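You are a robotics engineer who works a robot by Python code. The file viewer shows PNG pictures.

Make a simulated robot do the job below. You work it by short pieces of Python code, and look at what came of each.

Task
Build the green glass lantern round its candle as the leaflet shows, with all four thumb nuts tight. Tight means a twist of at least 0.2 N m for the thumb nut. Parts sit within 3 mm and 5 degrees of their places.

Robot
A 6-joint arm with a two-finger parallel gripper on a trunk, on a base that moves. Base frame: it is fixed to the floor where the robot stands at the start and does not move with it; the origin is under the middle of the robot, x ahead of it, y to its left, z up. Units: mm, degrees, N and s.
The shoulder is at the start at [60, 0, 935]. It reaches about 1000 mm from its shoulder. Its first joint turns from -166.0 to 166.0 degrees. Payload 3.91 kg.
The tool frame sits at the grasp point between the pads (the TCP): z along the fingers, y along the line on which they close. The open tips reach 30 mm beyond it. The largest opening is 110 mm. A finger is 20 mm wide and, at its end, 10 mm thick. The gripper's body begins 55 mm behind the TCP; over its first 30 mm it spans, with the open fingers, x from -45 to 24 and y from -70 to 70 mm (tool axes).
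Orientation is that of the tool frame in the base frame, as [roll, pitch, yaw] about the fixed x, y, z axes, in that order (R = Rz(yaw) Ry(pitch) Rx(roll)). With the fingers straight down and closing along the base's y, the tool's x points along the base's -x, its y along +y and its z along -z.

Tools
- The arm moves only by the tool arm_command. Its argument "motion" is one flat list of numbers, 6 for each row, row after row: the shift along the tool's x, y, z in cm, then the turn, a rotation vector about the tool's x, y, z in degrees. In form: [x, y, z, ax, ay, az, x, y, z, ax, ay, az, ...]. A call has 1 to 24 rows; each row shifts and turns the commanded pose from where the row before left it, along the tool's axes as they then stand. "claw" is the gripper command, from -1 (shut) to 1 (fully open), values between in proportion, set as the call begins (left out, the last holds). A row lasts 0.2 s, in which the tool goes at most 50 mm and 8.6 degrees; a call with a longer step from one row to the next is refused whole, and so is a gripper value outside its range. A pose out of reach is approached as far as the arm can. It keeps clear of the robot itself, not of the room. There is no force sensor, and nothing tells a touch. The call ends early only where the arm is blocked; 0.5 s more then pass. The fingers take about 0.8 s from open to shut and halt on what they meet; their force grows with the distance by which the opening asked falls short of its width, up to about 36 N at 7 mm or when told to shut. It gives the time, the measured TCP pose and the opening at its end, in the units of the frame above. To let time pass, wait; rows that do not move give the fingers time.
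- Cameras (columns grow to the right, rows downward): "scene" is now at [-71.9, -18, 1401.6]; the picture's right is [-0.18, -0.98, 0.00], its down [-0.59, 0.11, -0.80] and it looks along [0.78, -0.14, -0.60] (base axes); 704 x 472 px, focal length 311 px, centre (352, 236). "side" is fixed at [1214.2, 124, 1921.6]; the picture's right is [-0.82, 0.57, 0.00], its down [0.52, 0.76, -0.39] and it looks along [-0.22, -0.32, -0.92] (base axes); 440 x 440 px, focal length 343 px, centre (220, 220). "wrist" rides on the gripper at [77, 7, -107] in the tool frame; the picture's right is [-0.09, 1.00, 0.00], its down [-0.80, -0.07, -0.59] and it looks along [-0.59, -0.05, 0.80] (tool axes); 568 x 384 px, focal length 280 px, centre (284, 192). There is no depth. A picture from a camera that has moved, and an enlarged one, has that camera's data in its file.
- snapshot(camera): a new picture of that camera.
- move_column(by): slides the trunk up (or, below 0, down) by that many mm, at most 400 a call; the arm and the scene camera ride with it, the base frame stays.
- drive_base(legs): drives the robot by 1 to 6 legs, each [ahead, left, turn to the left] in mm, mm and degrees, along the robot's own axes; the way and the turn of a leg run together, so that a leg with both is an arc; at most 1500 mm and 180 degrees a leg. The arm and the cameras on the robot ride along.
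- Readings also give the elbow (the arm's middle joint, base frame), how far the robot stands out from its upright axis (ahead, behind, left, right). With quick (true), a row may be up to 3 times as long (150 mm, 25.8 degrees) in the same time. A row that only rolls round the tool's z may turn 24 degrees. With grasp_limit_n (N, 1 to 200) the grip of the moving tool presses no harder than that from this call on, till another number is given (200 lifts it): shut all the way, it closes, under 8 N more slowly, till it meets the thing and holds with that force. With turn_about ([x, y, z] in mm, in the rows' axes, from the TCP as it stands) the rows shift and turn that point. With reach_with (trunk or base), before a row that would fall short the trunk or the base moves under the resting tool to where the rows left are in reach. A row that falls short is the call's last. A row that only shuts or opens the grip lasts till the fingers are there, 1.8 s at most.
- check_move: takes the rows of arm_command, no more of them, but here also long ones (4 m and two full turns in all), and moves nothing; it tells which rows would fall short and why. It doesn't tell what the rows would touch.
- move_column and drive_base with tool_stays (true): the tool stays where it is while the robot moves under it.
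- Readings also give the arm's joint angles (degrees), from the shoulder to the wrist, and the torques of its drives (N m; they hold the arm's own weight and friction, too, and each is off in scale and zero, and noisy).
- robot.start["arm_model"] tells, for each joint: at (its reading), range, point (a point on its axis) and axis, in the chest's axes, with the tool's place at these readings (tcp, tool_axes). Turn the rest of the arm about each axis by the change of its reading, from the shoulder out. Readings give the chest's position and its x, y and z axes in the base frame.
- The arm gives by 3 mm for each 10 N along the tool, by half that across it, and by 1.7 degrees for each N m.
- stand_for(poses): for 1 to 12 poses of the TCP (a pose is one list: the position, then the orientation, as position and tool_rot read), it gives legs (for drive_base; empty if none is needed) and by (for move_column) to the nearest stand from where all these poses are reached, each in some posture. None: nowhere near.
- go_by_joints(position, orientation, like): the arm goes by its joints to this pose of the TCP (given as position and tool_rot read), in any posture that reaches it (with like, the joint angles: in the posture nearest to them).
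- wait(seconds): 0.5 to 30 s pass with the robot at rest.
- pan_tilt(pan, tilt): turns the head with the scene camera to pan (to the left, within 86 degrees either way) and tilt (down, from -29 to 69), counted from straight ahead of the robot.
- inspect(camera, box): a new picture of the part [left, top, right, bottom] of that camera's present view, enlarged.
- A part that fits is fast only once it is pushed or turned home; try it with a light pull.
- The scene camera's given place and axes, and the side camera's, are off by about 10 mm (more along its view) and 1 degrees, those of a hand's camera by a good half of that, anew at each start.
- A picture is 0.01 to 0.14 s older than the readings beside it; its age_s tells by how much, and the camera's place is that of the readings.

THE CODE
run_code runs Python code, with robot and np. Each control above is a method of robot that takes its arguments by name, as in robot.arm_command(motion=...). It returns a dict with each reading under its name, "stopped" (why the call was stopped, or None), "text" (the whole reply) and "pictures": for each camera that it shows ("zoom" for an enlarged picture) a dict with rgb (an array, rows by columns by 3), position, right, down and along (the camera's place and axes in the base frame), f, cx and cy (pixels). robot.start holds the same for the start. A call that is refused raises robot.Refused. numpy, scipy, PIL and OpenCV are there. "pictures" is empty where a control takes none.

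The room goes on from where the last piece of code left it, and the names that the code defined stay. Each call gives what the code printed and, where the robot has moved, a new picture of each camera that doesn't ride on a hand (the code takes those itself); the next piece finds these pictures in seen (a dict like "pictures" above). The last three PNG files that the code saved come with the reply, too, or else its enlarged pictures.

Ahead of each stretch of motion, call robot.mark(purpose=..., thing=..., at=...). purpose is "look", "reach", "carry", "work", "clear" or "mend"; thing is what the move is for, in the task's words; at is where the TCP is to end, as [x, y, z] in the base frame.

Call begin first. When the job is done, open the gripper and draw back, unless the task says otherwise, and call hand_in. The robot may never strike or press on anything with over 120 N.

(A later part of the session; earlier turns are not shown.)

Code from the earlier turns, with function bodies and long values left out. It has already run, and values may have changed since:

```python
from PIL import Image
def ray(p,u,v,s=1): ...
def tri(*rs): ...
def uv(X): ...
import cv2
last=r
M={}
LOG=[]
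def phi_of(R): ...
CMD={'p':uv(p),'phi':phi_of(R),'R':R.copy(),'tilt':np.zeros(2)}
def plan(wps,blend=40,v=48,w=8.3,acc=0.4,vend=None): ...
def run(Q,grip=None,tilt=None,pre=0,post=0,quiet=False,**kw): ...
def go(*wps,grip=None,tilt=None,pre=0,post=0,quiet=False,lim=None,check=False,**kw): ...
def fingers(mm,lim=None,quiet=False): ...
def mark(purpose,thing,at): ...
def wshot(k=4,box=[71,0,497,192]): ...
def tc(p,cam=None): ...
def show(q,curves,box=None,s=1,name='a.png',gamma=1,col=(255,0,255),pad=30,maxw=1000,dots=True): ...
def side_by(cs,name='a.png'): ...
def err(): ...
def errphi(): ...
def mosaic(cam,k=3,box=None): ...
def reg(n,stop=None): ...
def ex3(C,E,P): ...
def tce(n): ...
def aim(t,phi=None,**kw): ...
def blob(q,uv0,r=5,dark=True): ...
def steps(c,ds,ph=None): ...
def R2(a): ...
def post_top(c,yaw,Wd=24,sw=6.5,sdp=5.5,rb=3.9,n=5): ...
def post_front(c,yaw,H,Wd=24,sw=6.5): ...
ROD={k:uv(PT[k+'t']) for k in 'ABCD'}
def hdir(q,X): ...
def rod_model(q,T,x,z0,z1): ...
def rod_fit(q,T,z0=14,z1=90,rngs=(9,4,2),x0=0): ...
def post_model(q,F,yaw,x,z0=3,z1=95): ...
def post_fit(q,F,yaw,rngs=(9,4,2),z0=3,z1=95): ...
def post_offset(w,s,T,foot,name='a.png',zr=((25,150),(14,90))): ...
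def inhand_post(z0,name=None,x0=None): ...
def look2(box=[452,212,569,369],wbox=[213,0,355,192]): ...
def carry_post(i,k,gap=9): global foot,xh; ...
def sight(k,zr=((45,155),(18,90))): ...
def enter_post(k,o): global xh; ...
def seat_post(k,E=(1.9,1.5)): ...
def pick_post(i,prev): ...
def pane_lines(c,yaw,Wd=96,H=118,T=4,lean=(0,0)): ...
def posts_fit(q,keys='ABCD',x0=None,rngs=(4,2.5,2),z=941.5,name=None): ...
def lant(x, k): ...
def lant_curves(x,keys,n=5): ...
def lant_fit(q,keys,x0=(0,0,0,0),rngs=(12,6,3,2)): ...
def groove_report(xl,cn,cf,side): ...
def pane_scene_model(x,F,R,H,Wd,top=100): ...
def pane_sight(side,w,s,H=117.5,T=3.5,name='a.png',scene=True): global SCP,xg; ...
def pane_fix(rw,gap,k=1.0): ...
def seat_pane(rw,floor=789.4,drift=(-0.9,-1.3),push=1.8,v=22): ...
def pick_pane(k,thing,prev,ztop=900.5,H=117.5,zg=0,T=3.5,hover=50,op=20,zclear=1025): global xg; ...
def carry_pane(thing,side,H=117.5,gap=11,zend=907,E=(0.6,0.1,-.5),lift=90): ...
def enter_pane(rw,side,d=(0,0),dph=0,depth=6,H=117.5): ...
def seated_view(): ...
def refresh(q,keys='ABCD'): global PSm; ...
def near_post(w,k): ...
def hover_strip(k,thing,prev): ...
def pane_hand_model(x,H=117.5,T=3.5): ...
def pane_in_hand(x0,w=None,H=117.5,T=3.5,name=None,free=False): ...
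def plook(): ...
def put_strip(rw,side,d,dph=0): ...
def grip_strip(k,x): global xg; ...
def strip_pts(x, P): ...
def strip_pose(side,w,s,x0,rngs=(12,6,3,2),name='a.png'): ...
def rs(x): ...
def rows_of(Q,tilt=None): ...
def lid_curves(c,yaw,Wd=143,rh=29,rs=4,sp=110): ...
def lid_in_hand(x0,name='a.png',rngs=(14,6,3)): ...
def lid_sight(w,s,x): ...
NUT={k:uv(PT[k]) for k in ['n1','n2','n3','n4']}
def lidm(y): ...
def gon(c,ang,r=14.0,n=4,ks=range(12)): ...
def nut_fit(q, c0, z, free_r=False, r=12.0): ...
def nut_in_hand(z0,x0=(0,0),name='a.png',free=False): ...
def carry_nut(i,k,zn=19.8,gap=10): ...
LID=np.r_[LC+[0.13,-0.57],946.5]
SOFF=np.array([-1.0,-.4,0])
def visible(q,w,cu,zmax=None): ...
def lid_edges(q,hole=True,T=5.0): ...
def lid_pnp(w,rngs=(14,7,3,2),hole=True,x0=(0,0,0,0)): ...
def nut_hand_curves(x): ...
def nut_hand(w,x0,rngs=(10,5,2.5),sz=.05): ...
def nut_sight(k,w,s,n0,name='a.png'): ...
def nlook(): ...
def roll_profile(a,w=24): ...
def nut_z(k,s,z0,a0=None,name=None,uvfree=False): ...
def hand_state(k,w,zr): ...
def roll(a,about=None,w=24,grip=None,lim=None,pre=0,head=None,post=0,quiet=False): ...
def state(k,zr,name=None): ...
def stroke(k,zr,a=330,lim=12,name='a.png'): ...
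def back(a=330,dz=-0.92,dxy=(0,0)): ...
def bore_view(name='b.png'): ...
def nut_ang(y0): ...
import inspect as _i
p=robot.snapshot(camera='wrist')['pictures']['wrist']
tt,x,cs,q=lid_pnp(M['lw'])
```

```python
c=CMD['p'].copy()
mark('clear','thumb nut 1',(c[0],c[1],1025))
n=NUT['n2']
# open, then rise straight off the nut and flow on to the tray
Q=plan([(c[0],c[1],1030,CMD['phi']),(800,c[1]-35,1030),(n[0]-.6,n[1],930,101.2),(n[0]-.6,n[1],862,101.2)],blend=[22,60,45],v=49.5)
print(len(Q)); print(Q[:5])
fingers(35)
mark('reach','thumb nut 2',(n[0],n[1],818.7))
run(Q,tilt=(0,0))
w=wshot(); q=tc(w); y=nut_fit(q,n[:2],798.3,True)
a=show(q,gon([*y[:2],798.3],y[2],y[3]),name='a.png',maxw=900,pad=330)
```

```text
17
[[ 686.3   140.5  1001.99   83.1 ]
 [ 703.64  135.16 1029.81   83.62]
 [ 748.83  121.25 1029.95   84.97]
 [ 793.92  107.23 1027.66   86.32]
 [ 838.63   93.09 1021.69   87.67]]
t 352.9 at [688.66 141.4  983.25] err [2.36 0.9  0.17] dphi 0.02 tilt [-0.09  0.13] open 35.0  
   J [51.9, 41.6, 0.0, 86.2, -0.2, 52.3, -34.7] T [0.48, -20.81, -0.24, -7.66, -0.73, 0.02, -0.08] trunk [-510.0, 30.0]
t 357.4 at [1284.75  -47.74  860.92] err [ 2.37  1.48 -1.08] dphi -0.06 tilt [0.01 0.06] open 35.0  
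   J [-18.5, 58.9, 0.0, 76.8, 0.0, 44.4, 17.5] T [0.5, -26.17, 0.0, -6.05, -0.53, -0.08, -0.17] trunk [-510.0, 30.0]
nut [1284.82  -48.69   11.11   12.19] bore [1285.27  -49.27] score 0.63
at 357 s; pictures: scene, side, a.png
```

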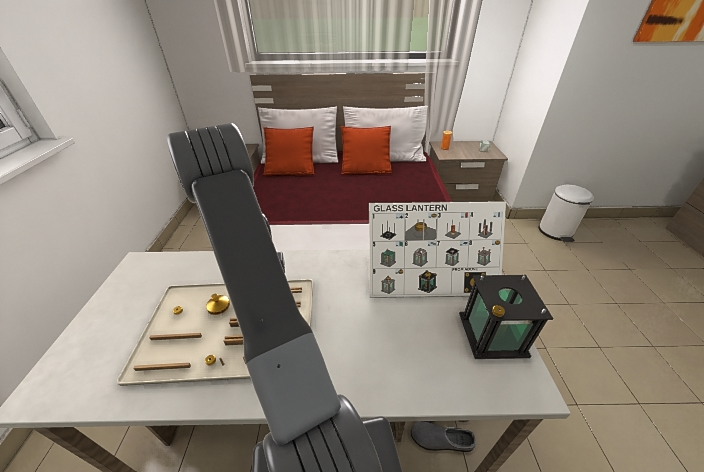

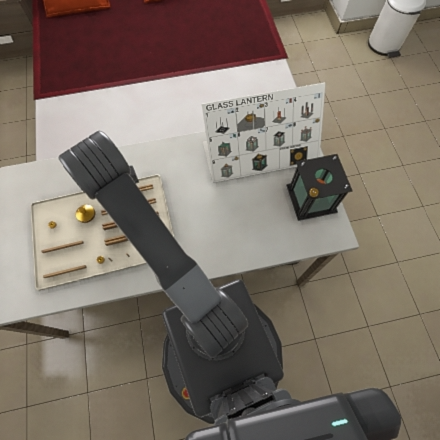

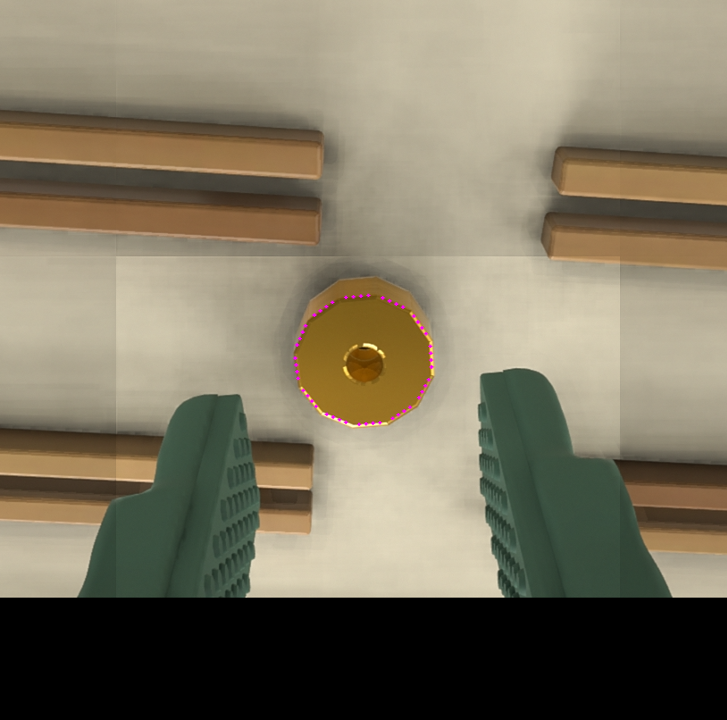

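```python
go((1282.7,-50.7,818.7,101.1),v=22)
y=nut_in_hand(19.3,name='a.png')
```

```text
t 358.6 at [1283.93  -49.5   817.86] err [ 1.23  1.2  -0.84] dphi 0.04 tilt [-0.18  0.09] open 35.0  
   J [-18.4, 63.7, 0.0, 75.8, -0.1, 40.6, 17.5] T [0.45, -26.31, -0.19, -6.22, -0.63, 0.04, -0.2] trunk [-510.0, 30.0]
nut [ 0.24  0.27 -0.3  12.41] bore [0.02 0.46] score 0.54
at 359 s; pictures: scene, side, a.png
```

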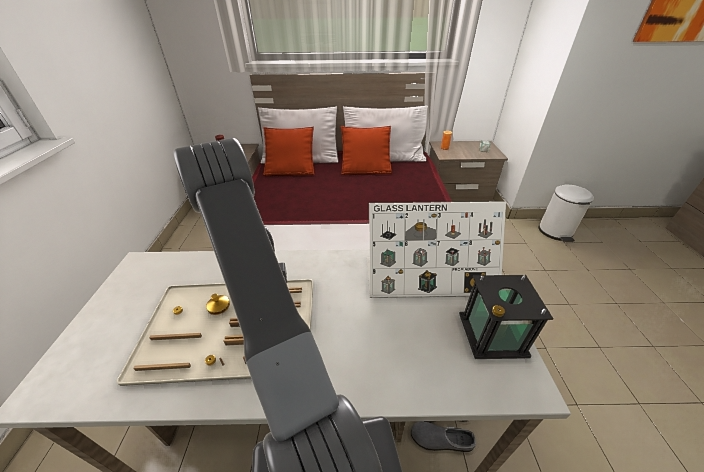

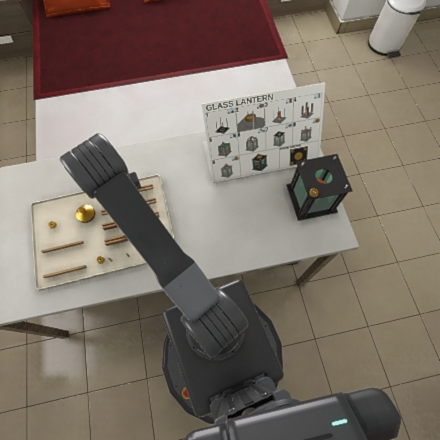

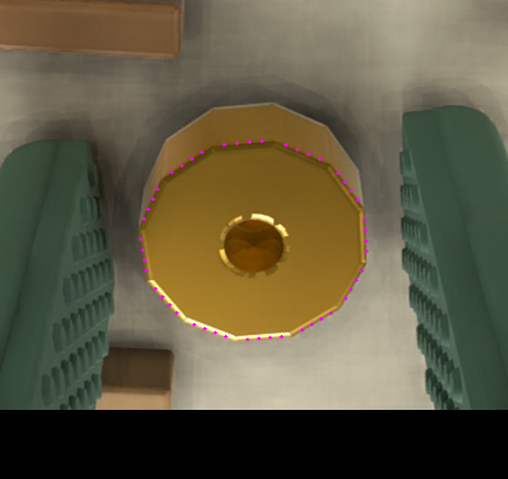

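```python
s=mosaic('scene',5,[360,190,560,360]); d=mosaic('side',5,[190,70,370,230])
print(s['rgb'].shape,d['rgb'].shape,s['cx'],s['cy'],s['f'],d['cx'],d['cy'],d['f'])
Image.fromarray(s['rgb']).save('a.png'); Image.fromarray(d['rgb']).save('b.png')
M['leaf_s'],M['leaf_d']=s,d
```

```text
(939, 1403, 3) (875, 1310, 3) -40.0 230.0 1553.1 210.0 750.0 1713.8
at 359 s; pictures: a.png, b.png
```

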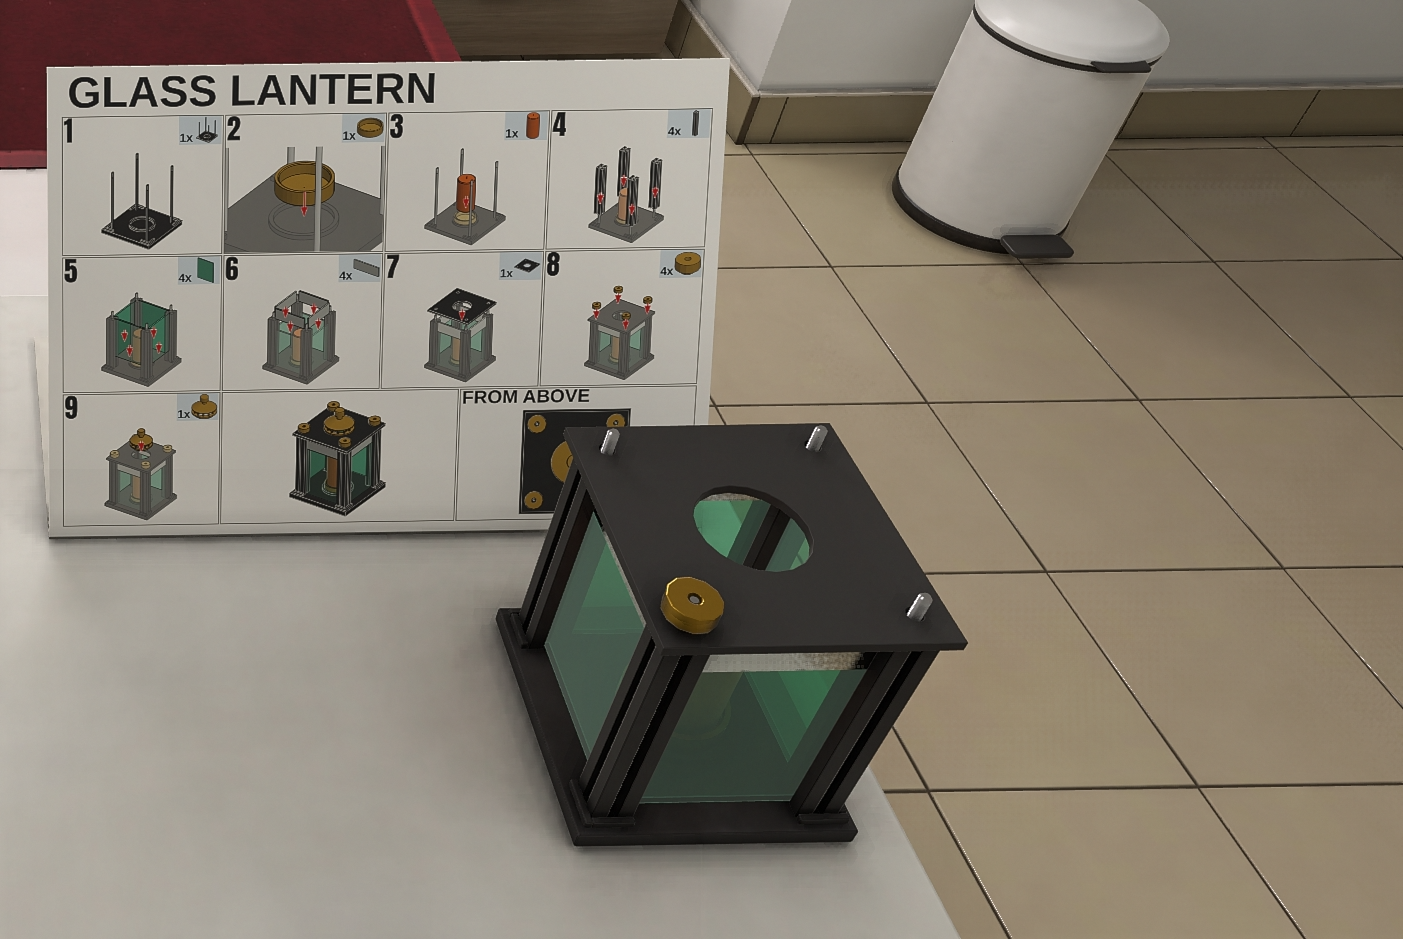

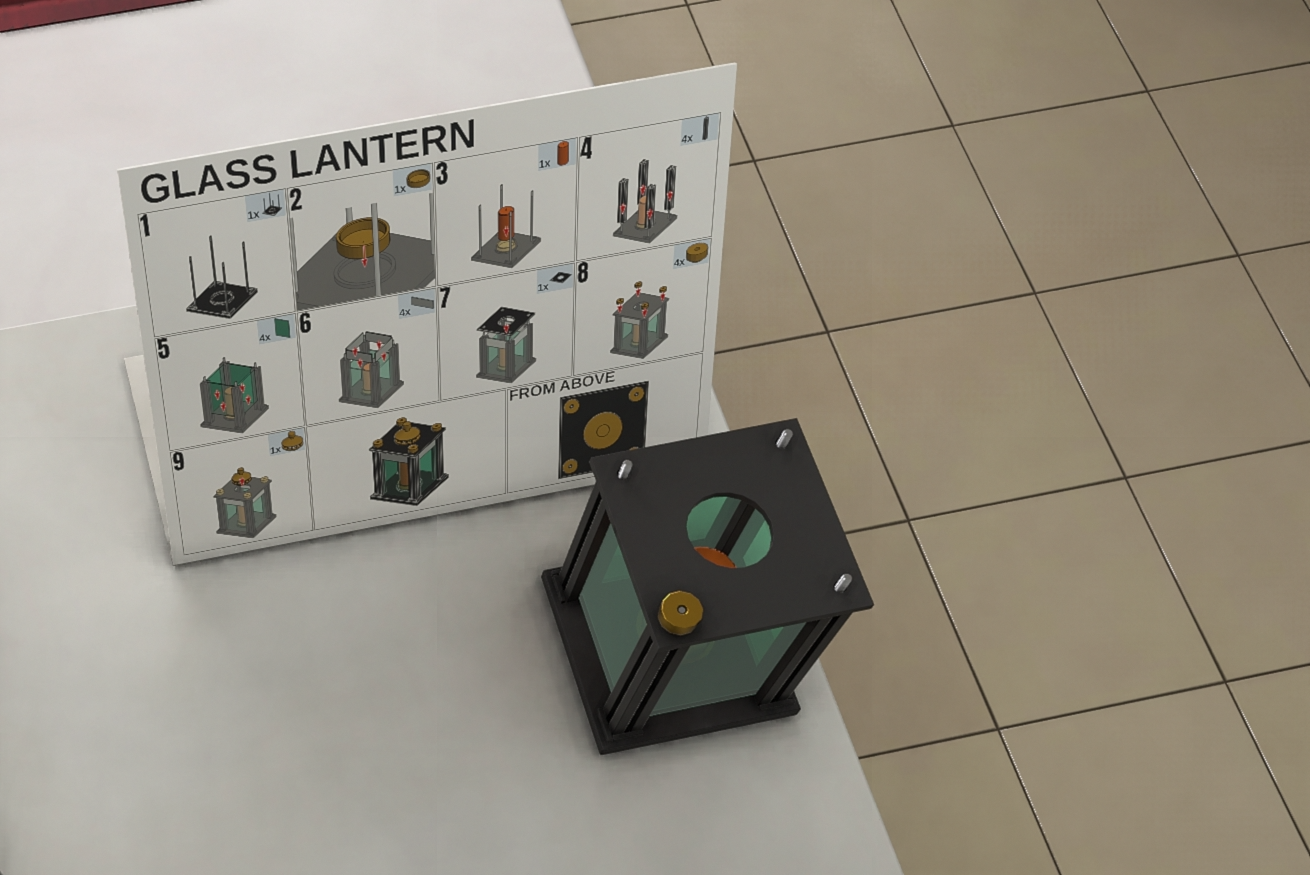

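```python
qs,qd=tc(M['leaf_s']),tc(M['leaf_d'])
for nm,a,b in [('TL',(47,68),(118,170)),('TR',(729,58),(737,63)),('BL',(50,537),(174,564)),('rodB',(820,430),(787,434))]:
    print(nm,tri(ray(qs,*a),ray(qd,*b)))
Image.new('RGB',(8,8)).save('x.png')
```

```text
TL (array([ 974.63, -206.33, 1040.88]), [0.1, 0.1])
TR (array([ 555.38, -206.12, 1042.26]), [0.2, 0.2])
BL (array([973.78, -58.32, 778.65]), [0.1, 0.1])
rodB (array([578.71,  32.07, 962.37]), [0.1, 0.1])
at 359 s; pictures: x.png
```

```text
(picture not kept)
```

```python
fingers(0,lim=12)
y=nut_in_hand(19.3,name=None); print(y)
assert 23.5<last['opening']<25.5
carry_nut(2,'B',zn=19.5)
w,s=nlook()
tt,X,n0=nut_sight('B',w,s,[y[0],y[1],19.4,y[2]])
```

```text
t 360.0 at [1284.51  -50.37  817.84] err [ 1.81  0.33 -0.86] dphi 0.07 tilt [-0.23  0.17] open 24.4  
   J [-18.4, 63.7, 0.0, 75.6, -0.2, 40.9, 17.6] T [0.75, -25.14, 0.14, -5.41, -0.48, 0.17, -0.17] trunk [-510.0, 30.0]
nut [ 1.32 -0.01 -0.05 12.08] bore [0.78 0.27] score 0.63
[ 1.32 -0.01 -0.05 12.08]
22
t 365.4 at [ 576.09   30.22 1005.53] err [0.19 1.84 0.53] dphi -0.25 tilt [-0.1  0.4] open 24.4  
   J [52.6, 56.9, 0.0, 51.1, -0.4, 71.9, -164.8] T [0.05, -28.25, -0.16, -9.21, -0.89, -0.01, -0.09] trunk [-510.0, 30.0]
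TCP [ 575.51   29.47 1005.52] TCP-rod [-1.29 -0.51] real err [-0.39  1.09  0.52] nut fit [ 0.99  0.08 18.6  -0.08]
nut top - rod tip: wrist [-2.2  -0.84 26.39] both [-1.06 -0.54 24.56] [0.3, 0.3] in hand [-0.13 -0.29 20.43]
at 365 s; pictures: scene, side, a.png
```

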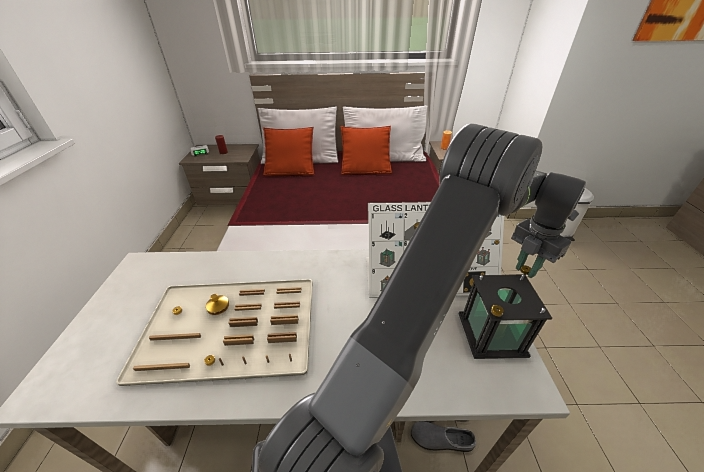

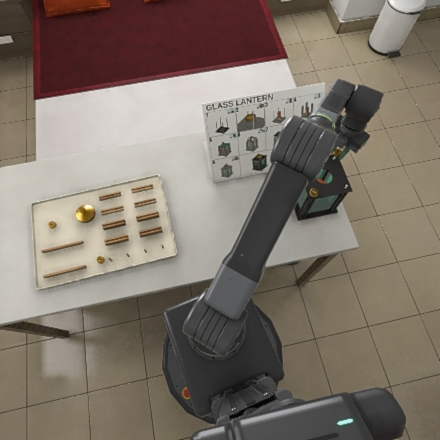

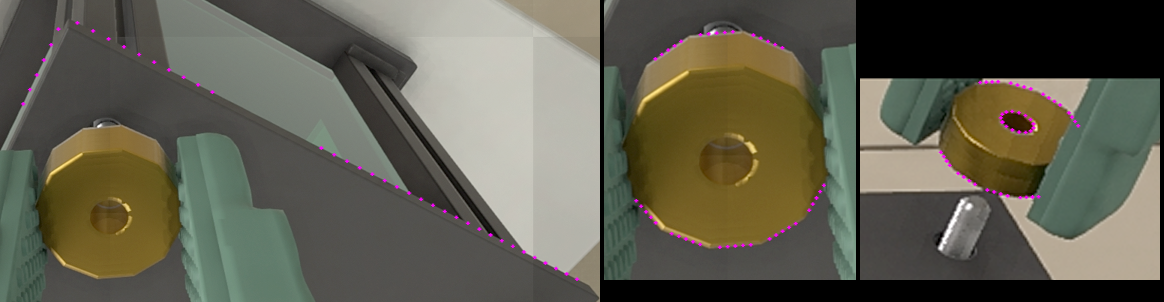

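```python
SBOX={'A':[447,250,564,328],'B':[447,250,564,328],'C':[447,265,564,343],'D':[470,265,587,343]}
KK='B'
def nlook():
    M['lw']=wshot(box=[0,0,568,192]); M['ls']=mosaic('scene',6,SBOX[KK]); return M['lw'],M['ls']
c=CMD['p'].copy()
run(steps(c,[(.7,.3,-3),(1.2,.4,-6),(1.2,.4,-8),(1.2,.4,-8)]))
w,s=nlook()
tt,X,n0=nut_sight('B',w,s,[0.3,0,19.8,0])
```

```text
t 366.2 at [578.16  28.23 995.34] err [ 1.06 -0.54 -1.66] dphi -0.26 tilt [-0.16  0.37] open 24.4  
   J [52.5, 57.3, 0.0, 52.0, -0.5, 70.7, -164.7] T [-0.07, -28.83, -0.06, -9.37, -0.87, -0.14, -0.08] trunk [-510.0, 30.0]
TCP [577.45  30.48 995.34] TCP-rod [0.65 0.5 ] real err [ 0.35  1.7  -1.66] nut fit [ 1.05  0.09 18.46 -0.01]
nut top - rod tip: wrist [-0.34  0.13 16.34] both [ 0.73  0.38 14.65] [0.3, 0.3] in hand [ 0.01 -0.28 20.15]
at 366 s; pictures: scene, side, a.png
```

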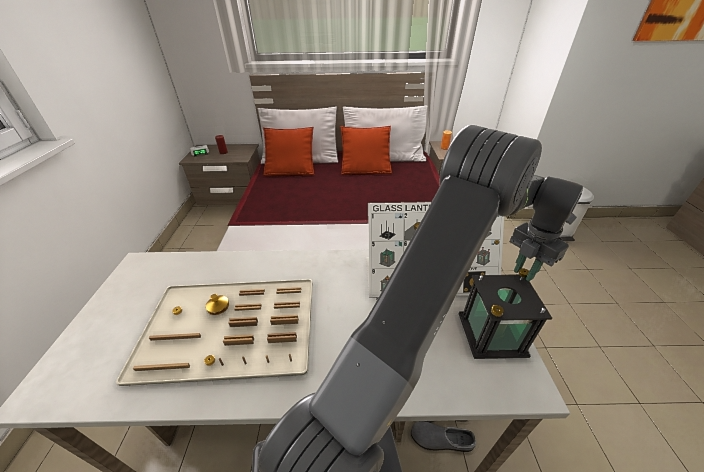

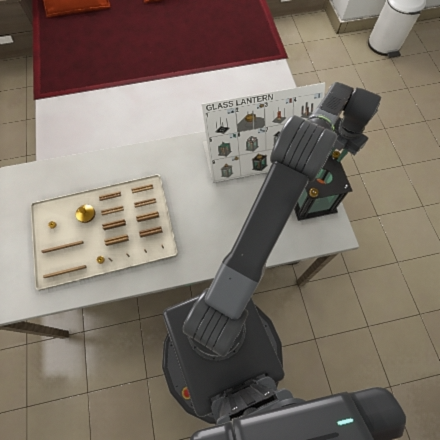

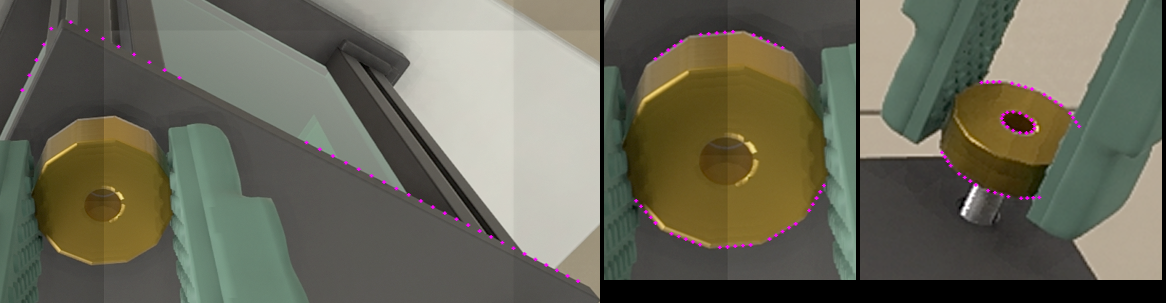

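```python
c=CMD['p'].copy()
run(steps(c,[(-.2,-.2,-2),(-.3,-.3,-4.5),(-.3,-.3,-7),(-.3,-.3,-9),(-.3,-.3,-10.3)]))
w,s=nlook()
tt,X,n0=nut_sight('B',w,s,[0.3,0,19.8,0])
```

```text
t 367.5 at [578.05  31.09 988.22] err [1.25 2.61 1.52] dphi -0.19 tilt [-0.18  0.53] open 24.2  
   J [52.5, 58.0, 0.0, 52.1, -0.5, 69.9, -164.7] T [-1.62, -25.44, -0.15, -8.73, -0.36, -0.56, -0.06] trunk [-510.0, 30.0]
TCP [576.5  30.6 988.2] TCP-rod [-0.3   0.62] real err [-0.3   2.12  1.5 ] nut fit [ 0.94  0.11 18.82  1.31]
nut top - rod tip: wrist [-1.22  0.39  8.85] both [0.35 0.72 6.46] [0.5, 0.5] in hand [-0.55 -0.47 21.21]
at 368 s; pictures: scene, side, a.png
```

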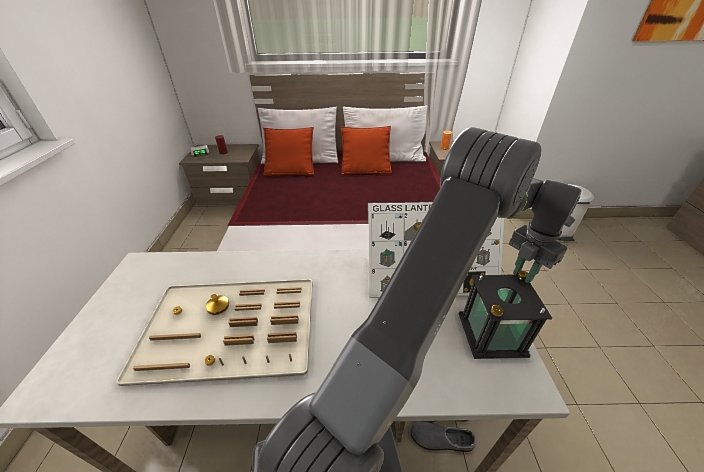

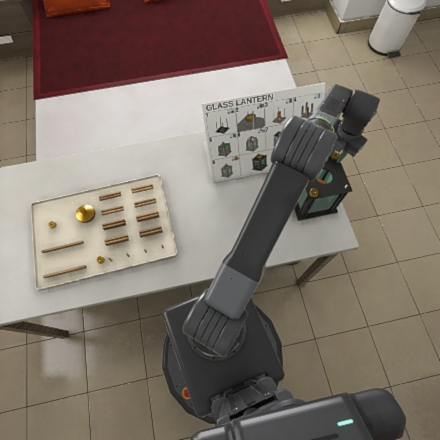

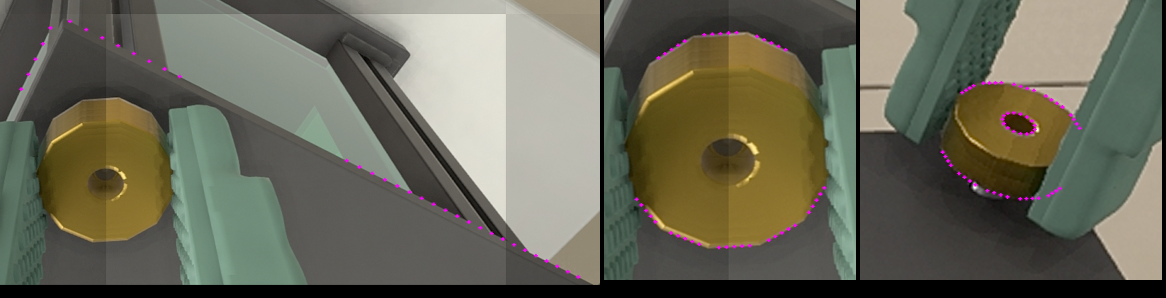

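```python
z=state('B',7,'a.png')
w=mosaic('wrist',6,[237,120,331,184]); Image.fromarray(w['rgb']).save('b.png')
for L in LOG[-32:-20]:
    print(L[0],'cmd',L[1],'real',uv(L[3]),'T',L[8])
```

```text
nut z 5.92 ang -0.2 side 0.40 | TCP-rod [-0.31  0.62 27.67] real err [-0.31  2.12  1.5 ] | nut in hand [ 0.13 -0.9  21.74] seen [-0.44  0.32 21.73  1.31] | T6 -0.06 dphi -0.19
282.4 cmd [580.52  83.27 964.2 ] real [582.1   85.04 965.73] T [0.37, -27.51, -0.1, -8.19, -0.71, 0.11, -0.16]
283.2 cmd [580.52  83.27 964.2 ] real [582.11  84.4  964.64] T [0.09, -26.62, -0.1, -8.64, -0.83, 0.08, -0.14]
287.8 cmd [1202.43  -52.66  862.  ] real [1201.24  -49.66  860.9 ] T [-0.3, -25.74, 0.01, -6.09, -0.56, 0.09, -0.15]
289.5 cmd [1202.6  -53.1  818.7] real [1202.91  -51.49  817.28] T [0.57, -25.32, -0.12, -5.01, -0.54, -0.12, -0.15]
290.7 cmd [1202.6  -53.1  818.7] real [1202.97  -51.61  817.68] T [-0.15, -26.66, -0.22, -5.35, -0.55, -0.02, -0.12]
295.6 cmd [ 685.48  138.26 1005.3 ] real [ 686.86  139.2  1006.05] T [0.28, -21.42, -0.14, -7.74, -0.77, -0.08, -0.09]
296.9 cmd [684.68 138.86 997.1 ] real [684.78 138.85 996.77] T [-0.11, -21.43, 0.0, -8.1, -0.81, -0.08, -0.13]
297.6 cmd [684.68 138.96 993.1 ] real [685.72 140.59 992.76] T [0.5, -22.03, -0.23, -8.14, -0.78, -0.06, -0.17]
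298.3 cmd [684.78 138.96 990.1 ] real [685.88 140.02 990.  ] T [-0.55, -21.24, -0.19, -7.13, -0.77, -0.13, -0.11]
298.8 cmd [684.78 138.96 988.6 ] real [686.41 140.16 988.64] T [0.32, -21.8, -0.26, -7.42, -0.78, -0.12, -0.18]
299.9 cmd [684.78 138.96 984.6 ] real [685.96 140.68 986.18] T [0.53, -19.38, 0.14, -6.04, -0.5, 0.09, -0.15]
303.9 cmd [685.56 138.35 984.6 ] real [686.33 138.82 985.69] T [0.13, -20.55, -0.09, -5.74, -0.46, 0.35, -0.11]
at 368 s; pictures: a.png, b.png
```

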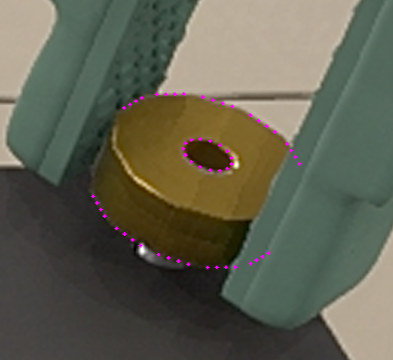

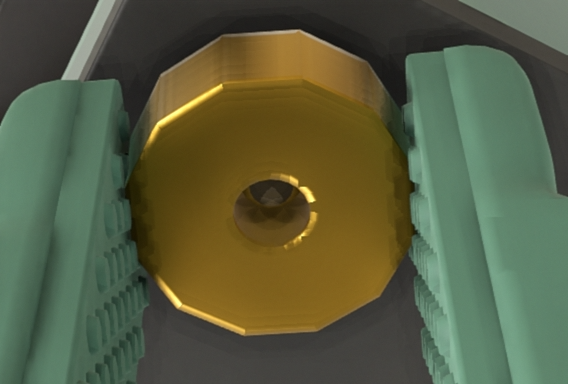

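```python
mark('work','thumb nut 2',CMD['p']-[0,0,1])
roll(330,w=22,head=[0,0.2,-0.9])
z=state('B',5,'a.png')
```

```text
t 371.5 at [576.94  30.58 986.09] err [0.14 1.91 0.29] dphi -0.16 tilt [-0.14  0.34] open 23.8  
   J [52.6, 58.2, 0.0, 52.1, -0.3, 69.7, 165.2] T [0.15, -26.35, -0.07, -8.08, -0.46, 0.18, -0.1] trunk [-510.0, 30.0]
  nut z 5.01 ang -3.2 side 0.09 | TCP-rod [ 1.17 -1.45 25.54] real err [ 1.17 -0.15  0.28] | nut in hand [-0.66  1.6  20.54] seen [-1.52  0.01 20.53  0.1 ] | T6 -0.10 dphi -0.16
at 371 s; pictures: scene, side, a.png
```

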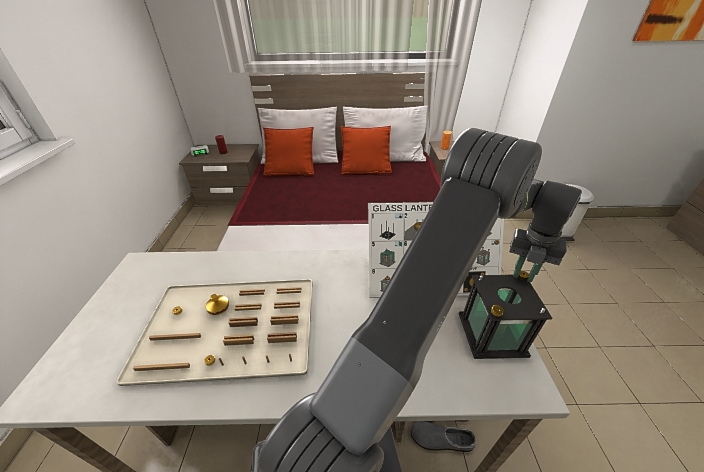

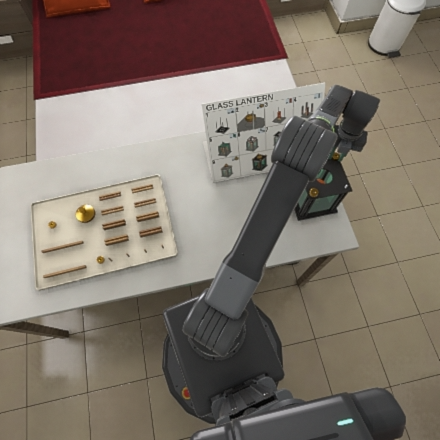

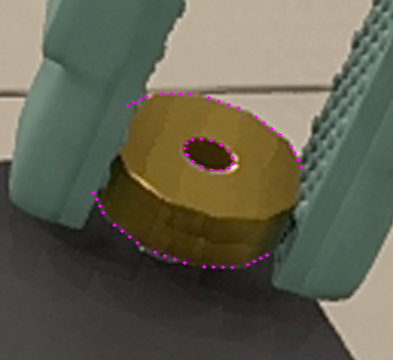

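```python
zr=z[0]
for i in range(3):
    back(330,dz=-0.92,dxy=(0,0.2) if i==0 else (0,0))
    z=stroke('B',zr,name='a.png'); 
    if abs(zr-z[0]-0.92)>0.5: print('unexpected'); break
    zr=z[0]
```

```text
t 381.5 at [578.96  30.12 982.51] err [ 2.16  1.24 -2.37] dphi -0.25 tilt [0.16 0.52] open 23.7  
   J [52.6, 58.3, 0.0, 52.2, -0.3, 69.7, 165.1] T [-2.0, -29.96, -0.03, -9.26, -0.29, 0.08, -0.13] trunk [-510.0, 30.0]
  nut z 3.95 ang 11.0 side 0.05 | TCP-rod [ 1.91 -0.43 21.96] real err [ 1.91  0.67 -2.38] | nut in hand [ 0.67  1.86 18.02] seen [-0.11  0.08 18.01 -4.67] | T6 -0.13 dphi -0.25
t 391.5 at [576.    28.45 981.44] err [-0.8  -0.42 -2.52] dphi -0.40 tilt [0.11 0.23] open 23.9  
   J [52.7, 58.4, 0.0, 52.0, 0.0, 69.5, 165.2] T [0.9, -29.66, -0.18, -8.68, -1.24, 0.61, -0.1] trunk [-510.0, 30.0]
  nut z 3.23 ang -7.8 side 0.08 | TCP-rod [-0.8  -2.11 20.9 ] real err [-0.8  -1.01 -2.53] | nut in hand [-2.16  0.27 17.67] seen [-0.9   0.1  16.08  6.99] | T6 -0.10 dphi -0.40
t 401.2 at [577.86  30.15 981.42] err [ 1.06  1.27 -1.62] dphi -0.18 tilt [-0.09  0.34] open 23.7  
   J [52.6, 58.4, 0.0, 52.3, -0.3, 69.3, 165.2] T [-1.0, -28.8, -0.03, -8.05, -0.39, 0.42, -0.16] trunk [-510.0, 30.0]
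  nut z 2.26 ang 10.4 side 0.15 | TCP-rod [ 0.06 -1.37 20.87] real err [ 0.06 -0.27 -1.63] | nut in hand [-1.1   0.61 18.62] seen [ 0.22  0.11 16.24 -7.89] | T6 -0.16 dphi -0.18
at 401 s; pictures: scene, side, a.png
```

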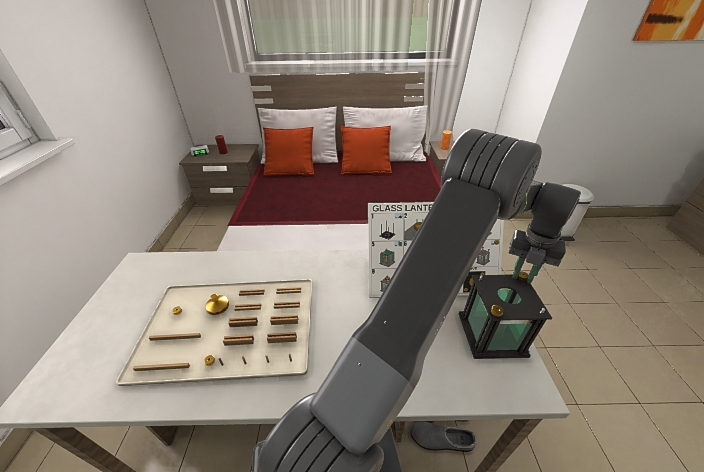

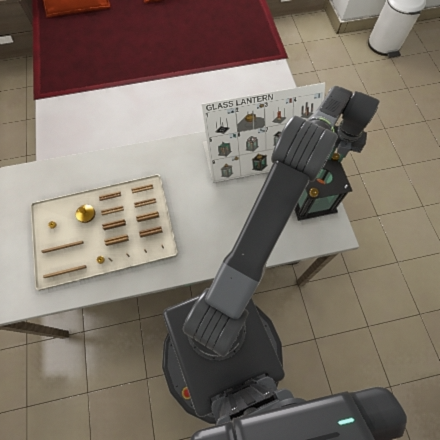

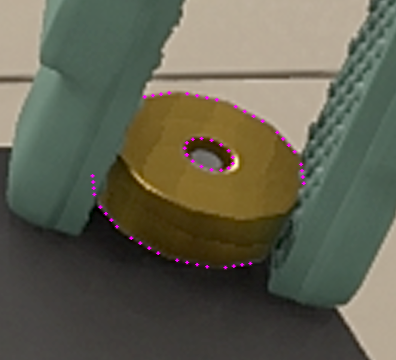

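```python
back(330,dz=-0.2)
w=mosaic('wrist',6,[237,120,331,184]); ya=nut_hand(w,[0,0,18.5,0],rngs=(10,5,3)); print('before',ya)
z=stroke('B',2.26,a=315,name='a.png')
w2=mosaic('wrist',6,[237,120,331,184]); side_by([Image.fromarray(w['rgb']),Image.fromarray(w2['rgb'])],'b.png')
```

```text
before [ 1.07  0.05 16.68 -7.22]
t 411.7 at [577.14  30.76 981.6 ] err [ 0.34  1.88 -1.24] dphi -0.37 tilt [0.04 0.14] open 24.5  
   J [52.7, 58.4, 0.0, 52.3, -0.1, 69.3, 150.2] T [-0.51, -28.16, -0.41, -9.02, -0.6, 0.32, -0.23] trunk [-510.0, 30.0]
  nut z 1.91 ang -13.0 side 0.10 | TCP-rod [ 0.35 -1.1  21.05] real err [ 0.35 -0.   -1.26] | nut in hand [-0.95  0.58 19.14] seen [ 0.53  0.11 16.66  0.66] | T6 -0.23 dphi -0.37
Traceback (most recent call last):
  File "code142", line 4, in <module>
    w2=mosaic('wrist',6,[237,120,331,184]); side_by([Image.fromarray(w['rgb']),Image.fromarray(w2['rgb'])],'b.png')
                                            ~~~~~~~^^^^^^^^^^^^^^^^^^^^^^^^^^^^^^^^^^^^^^^^^^^^^^^^^^^^^^^^^^^^^^^^
  File "code16", line 61, in side_by
    h=max(c['ov'].shape[0] for c in cs); Image.fromarray(np.concatenate([np.pad(c['ov'],((0,h-c['ov'].shape[0]),(0,4),(0,0))) for c in cs],1)).save(name)
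  File "code16", line 61, in <genexpr>
    h=max(c['ov'].shape[0] for c in cs); Image.fromarray(np.concatenate([np.pad(c['ov'],((0,h-c['ov'].shape[0]),(0,4),(0,0))) for c in cs],1)).save(name)
          ~^^^^^^
TypeError: 'Image' object is not subscriptable
at 412 s; pictures: scene, side, a.png
```

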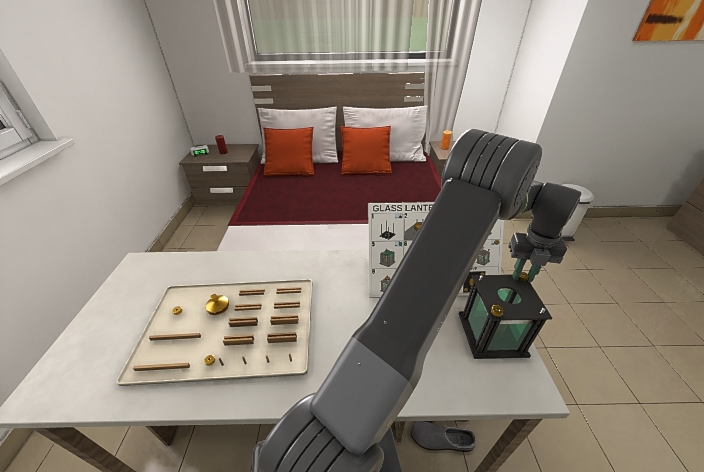

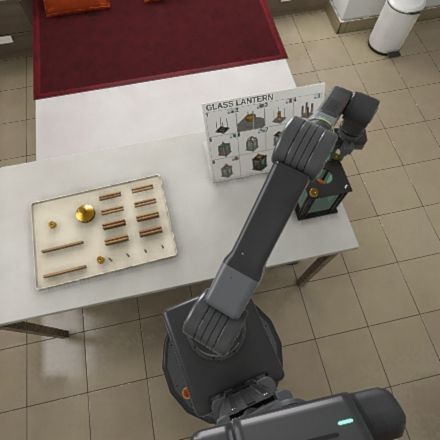

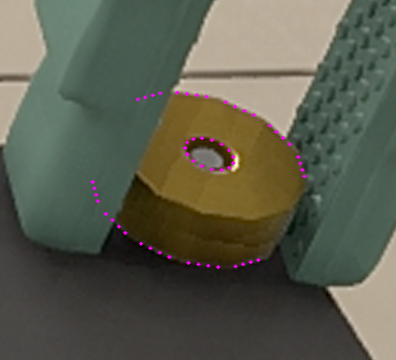

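```python
def tq(): 
    print('   >> T6 net %.2f'%(last['joint torques'][6]+.115),'dphi %.2f'%errphi(),'open',last['opening'])
roll(8,w=4,grip=0,lim=200,pre=3); tq()
z=state('B',1.9,'a.png')
w2=mosaic('wrist',6,[237,120,331,184]); Image.fromarray(w2['rgb']).save('b.png')
```

```text
t 413.2 at [577.64  30.56 981.96] err [ 0.84  1.69 -0.88] dphi 0.39 tilt [-0.06  0.4 ] open 23.2  
   J [52.5, 58.4, 0.0, 52.4, -0.4, 69.3, 157.6] T [-0.99, -28.74, -0.01, -7.93, -0.25, 0.6, 0.05] trunk [-510.0, 30.0]
   >> T6 net 0.17 dphi 0.39 open 23.2
  nut z 1.84 ang -11.7 side 0.15 | TCP-rod [ 0.05 -1.38 21.4 ] real err [ 0.05 -0.28 -0.9 ] | nut in hand [-1.16  0.45 19.57] seen [-0.64  0.05 18.3  -6.5 ] | T6 0.05 dphi 0.39
at 413 s; pictures: scene, side, a.png, b.png
```

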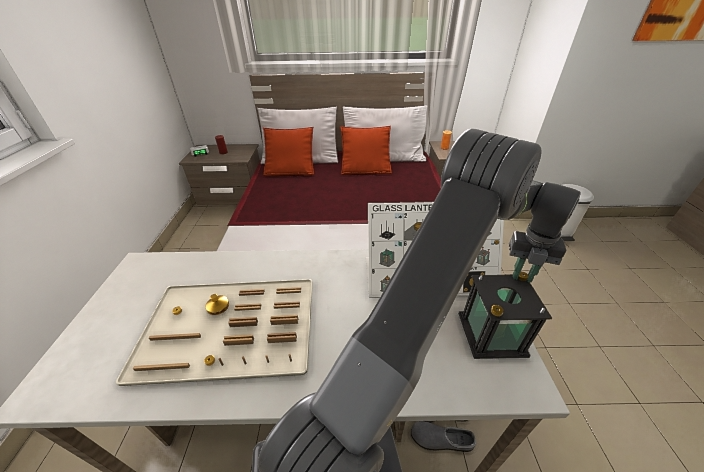

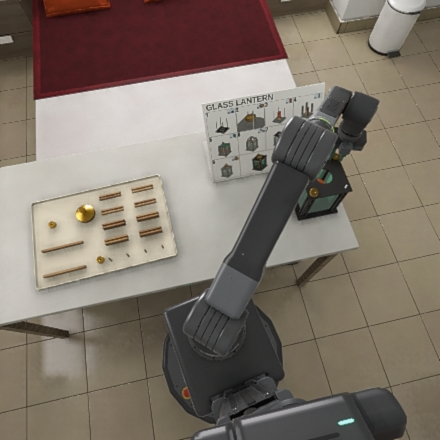

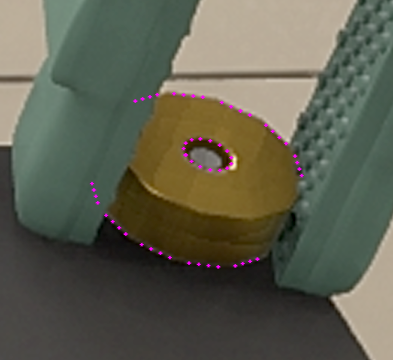

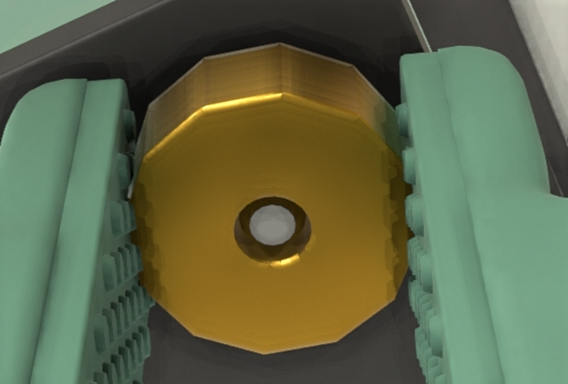

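```python
roll(3,w=4); tq()
z=state('B',1.9,None)
w2=mosaic('wrist',6,[237,120,331,184]); Image.fromarray(w2['rgb']).save('b.png')
```

```text
t 413.9 at [577.37  30.1  981.71] err [ 0.57  1.22 -1.13] dphi 0.53 tilt [-0.18  0.43] open 23.1  
   J [52.5, 58.4, 0.0, 52.4, -0.4, 69.2, 160.5] T [-1.26, -28.61, 0.09, -7.91, -0.15, 0.53, 0.17] trunk [-510.0, 30.0]
   >> T6 net 0.29 dphi 0.53 open 23.1
  nut z 1.80 ang 14.6 side 0.18 | TCP-rod [ 1.64 -1.27 21.17] real err [ 1.64 -0.17 -1.14] | nut in hand [-0.42  1.89 19.38] seen [-0.91  0.48 19.37 -1.68] | T6 0.17 dphi 0.53
at 414 s; pictures: scene, side, b.png
```

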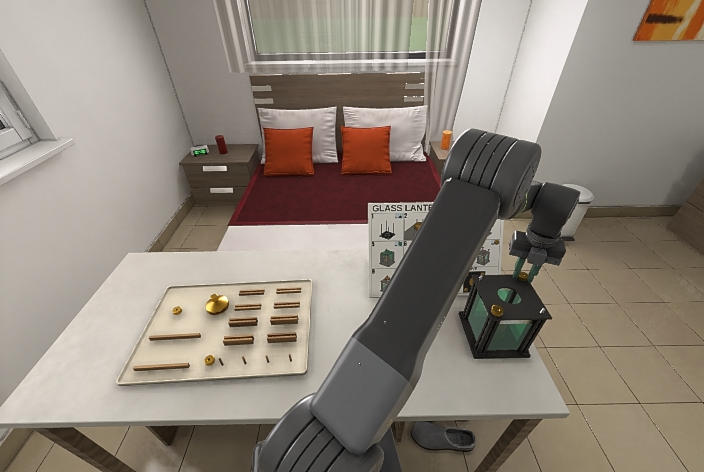

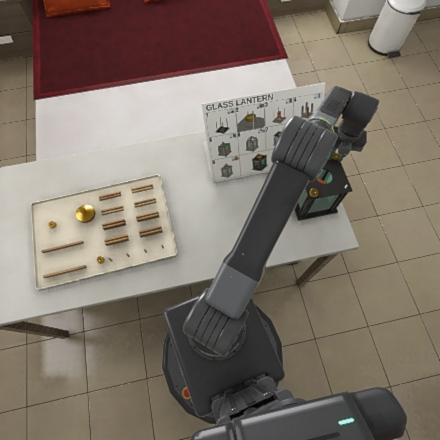

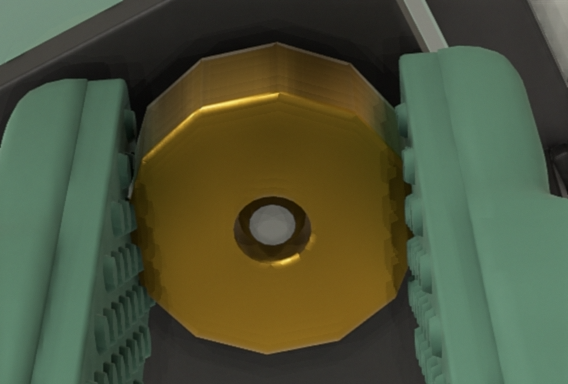

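```python
roll(3,w=4); tq()
w3=mosaic('wrist',6,[237,120,331,184]); Image.fromarray(np.concatenate([w2['rgb'],w3['rgb']],1)).save('b.png')
w,s=nlook(); tt,x,cs,q=lid_pnp(w); print(x)
```

```text
t 414.5 at [577.29  29.48 982.56] err [ 0.49  0.61 -0.28] dphi 0.71 tilt [-0.13  0.47] open 23.1  
   J [52.5, 58.4, 0.0, 52.4, -0.5, 69.3, 163.4] T [-2.49, -29.72, -0.13, -9.55, -0.2, 0.09, 0.19] trunk [-510.0, 30.0]
   >> T6 net 0.30 dphi 0.71 open 23.1
[-0.29  1.06  0.01 -0.1 ]
at 414 s; pictures: scene, side, b.png
```

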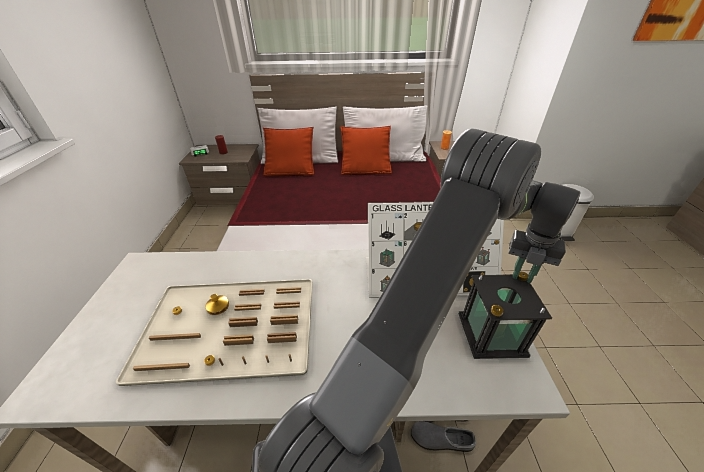

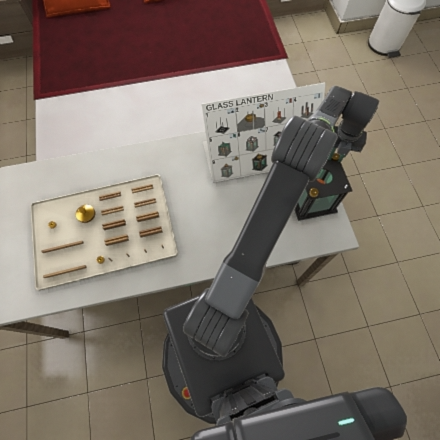

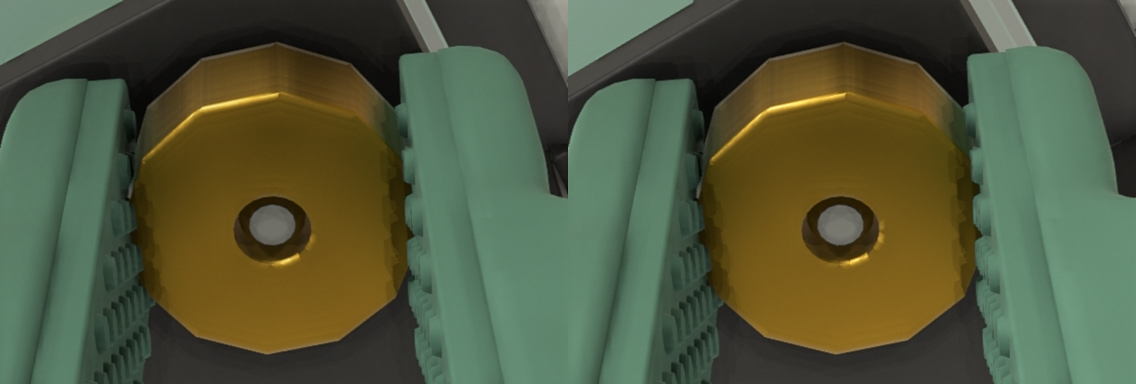

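```python
roll(4,w=4); tq()
w4=mosaic('wrist',6,[237,120,331,184]); Image.fromarray(np.concatenate([w3['rgb'],w4['rgb']],1)).save('b.png')
w,s=nlook(); tt,x,cs,q=lid_pnp(w); print(x)
```

```text
t 415.1 at [576.59  30.85 983.1 ] err [-0.21  1.97  0.26] dphi 0.54 tilt [-0.18  0.22] open 23.1  
   J [52.5, 58.2, 0.0, 52.6, -0.4, 69.0, 167.5] T [-1.34, -29.69, 0.06, -8.51, -0.09, 0.7, 0.18] trunk [-510.0, 30.0]
   >> T6 net 0.29 dphi 0.54 open 23.1
[ 0.17  2.16  0.02 -1.5 ]
at 415 s; pictures: scene, side, b.png
```

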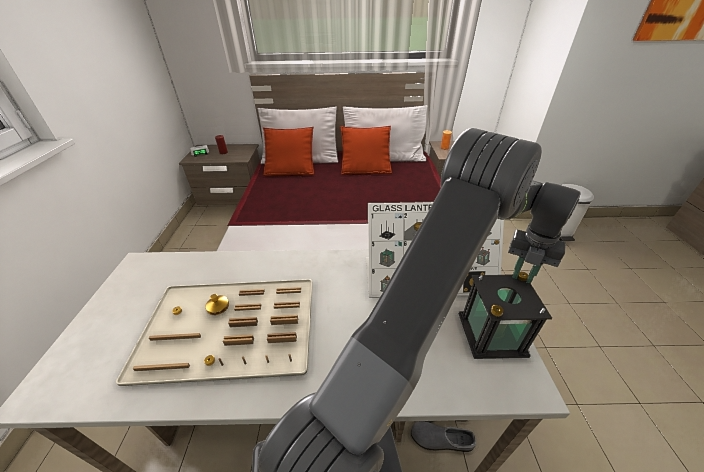

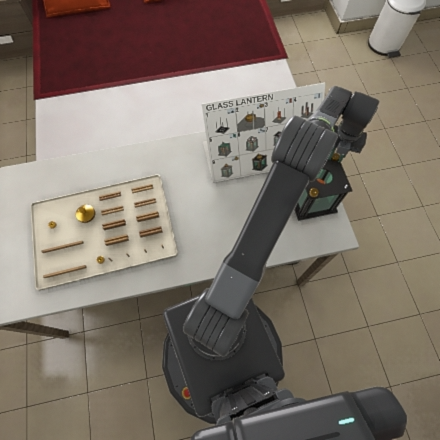

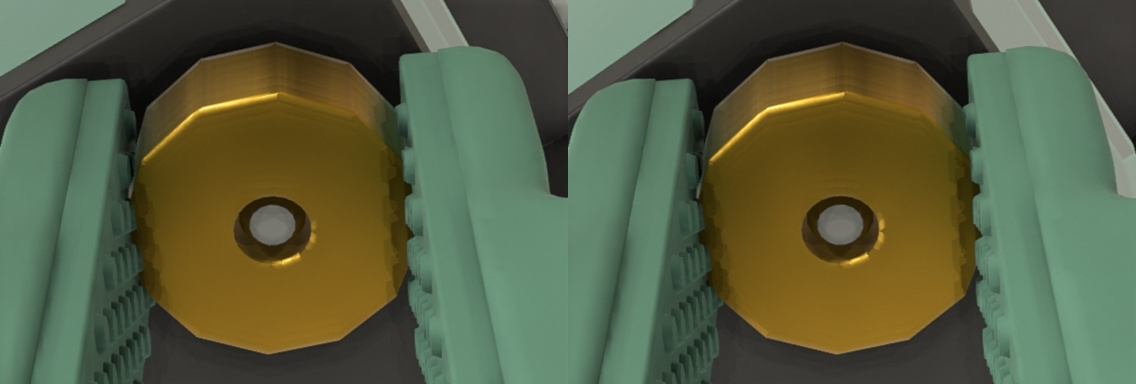

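```python
s2=mosaic('scene',5,[360,190,560,360]); d2=mosaic('side',5,[190,70,370,230])
a=M['leaf_s']['rgb'][380:900,450:1050]; b=s2['rgb'][380:900,450:1050]
c=M['leaf_d']['rgb'][350:800,500:950]; d=d2['rgb'][350:800,500:950]
def ana(a,b): 
    ga,gb=[cv2.cvtColor(x,cv2.COLOR_RGB2GRAY) for x in (a,b)]; o=np.stack([ga,gb,gb],2); return (255*(o/255.)**.6).astype(np.uint8)
Image.fromarray(np.concatenate([b,ana(a,b)],1)).save('a.png'); Image.fromarray(np.concatenate([d,ana(c,d)],1)).save('b.png')
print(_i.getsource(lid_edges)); print(LID)
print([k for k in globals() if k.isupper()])
```

```text
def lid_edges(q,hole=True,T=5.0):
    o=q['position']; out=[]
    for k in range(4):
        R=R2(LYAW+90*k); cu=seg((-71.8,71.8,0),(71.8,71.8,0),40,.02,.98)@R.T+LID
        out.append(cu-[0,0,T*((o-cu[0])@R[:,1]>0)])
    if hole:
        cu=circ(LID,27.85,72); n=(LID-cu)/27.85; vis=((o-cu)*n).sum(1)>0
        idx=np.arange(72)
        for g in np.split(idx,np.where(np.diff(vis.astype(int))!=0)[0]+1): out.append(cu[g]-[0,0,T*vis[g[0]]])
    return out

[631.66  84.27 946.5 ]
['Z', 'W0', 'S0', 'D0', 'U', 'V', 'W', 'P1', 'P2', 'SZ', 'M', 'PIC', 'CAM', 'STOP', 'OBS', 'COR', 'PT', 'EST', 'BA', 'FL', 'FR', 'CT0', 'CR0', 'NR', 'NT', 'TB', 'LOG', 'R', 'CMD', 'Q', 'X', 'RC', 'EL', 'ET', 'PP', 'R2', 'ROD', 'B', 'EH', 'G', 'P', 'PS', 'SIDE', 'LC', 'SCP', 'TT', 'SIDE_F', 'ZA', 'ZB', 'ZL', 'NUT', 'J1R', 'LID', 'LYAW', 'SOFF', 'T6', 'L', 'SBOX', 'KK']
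at 415 s; pictures: a.png, b.png
```

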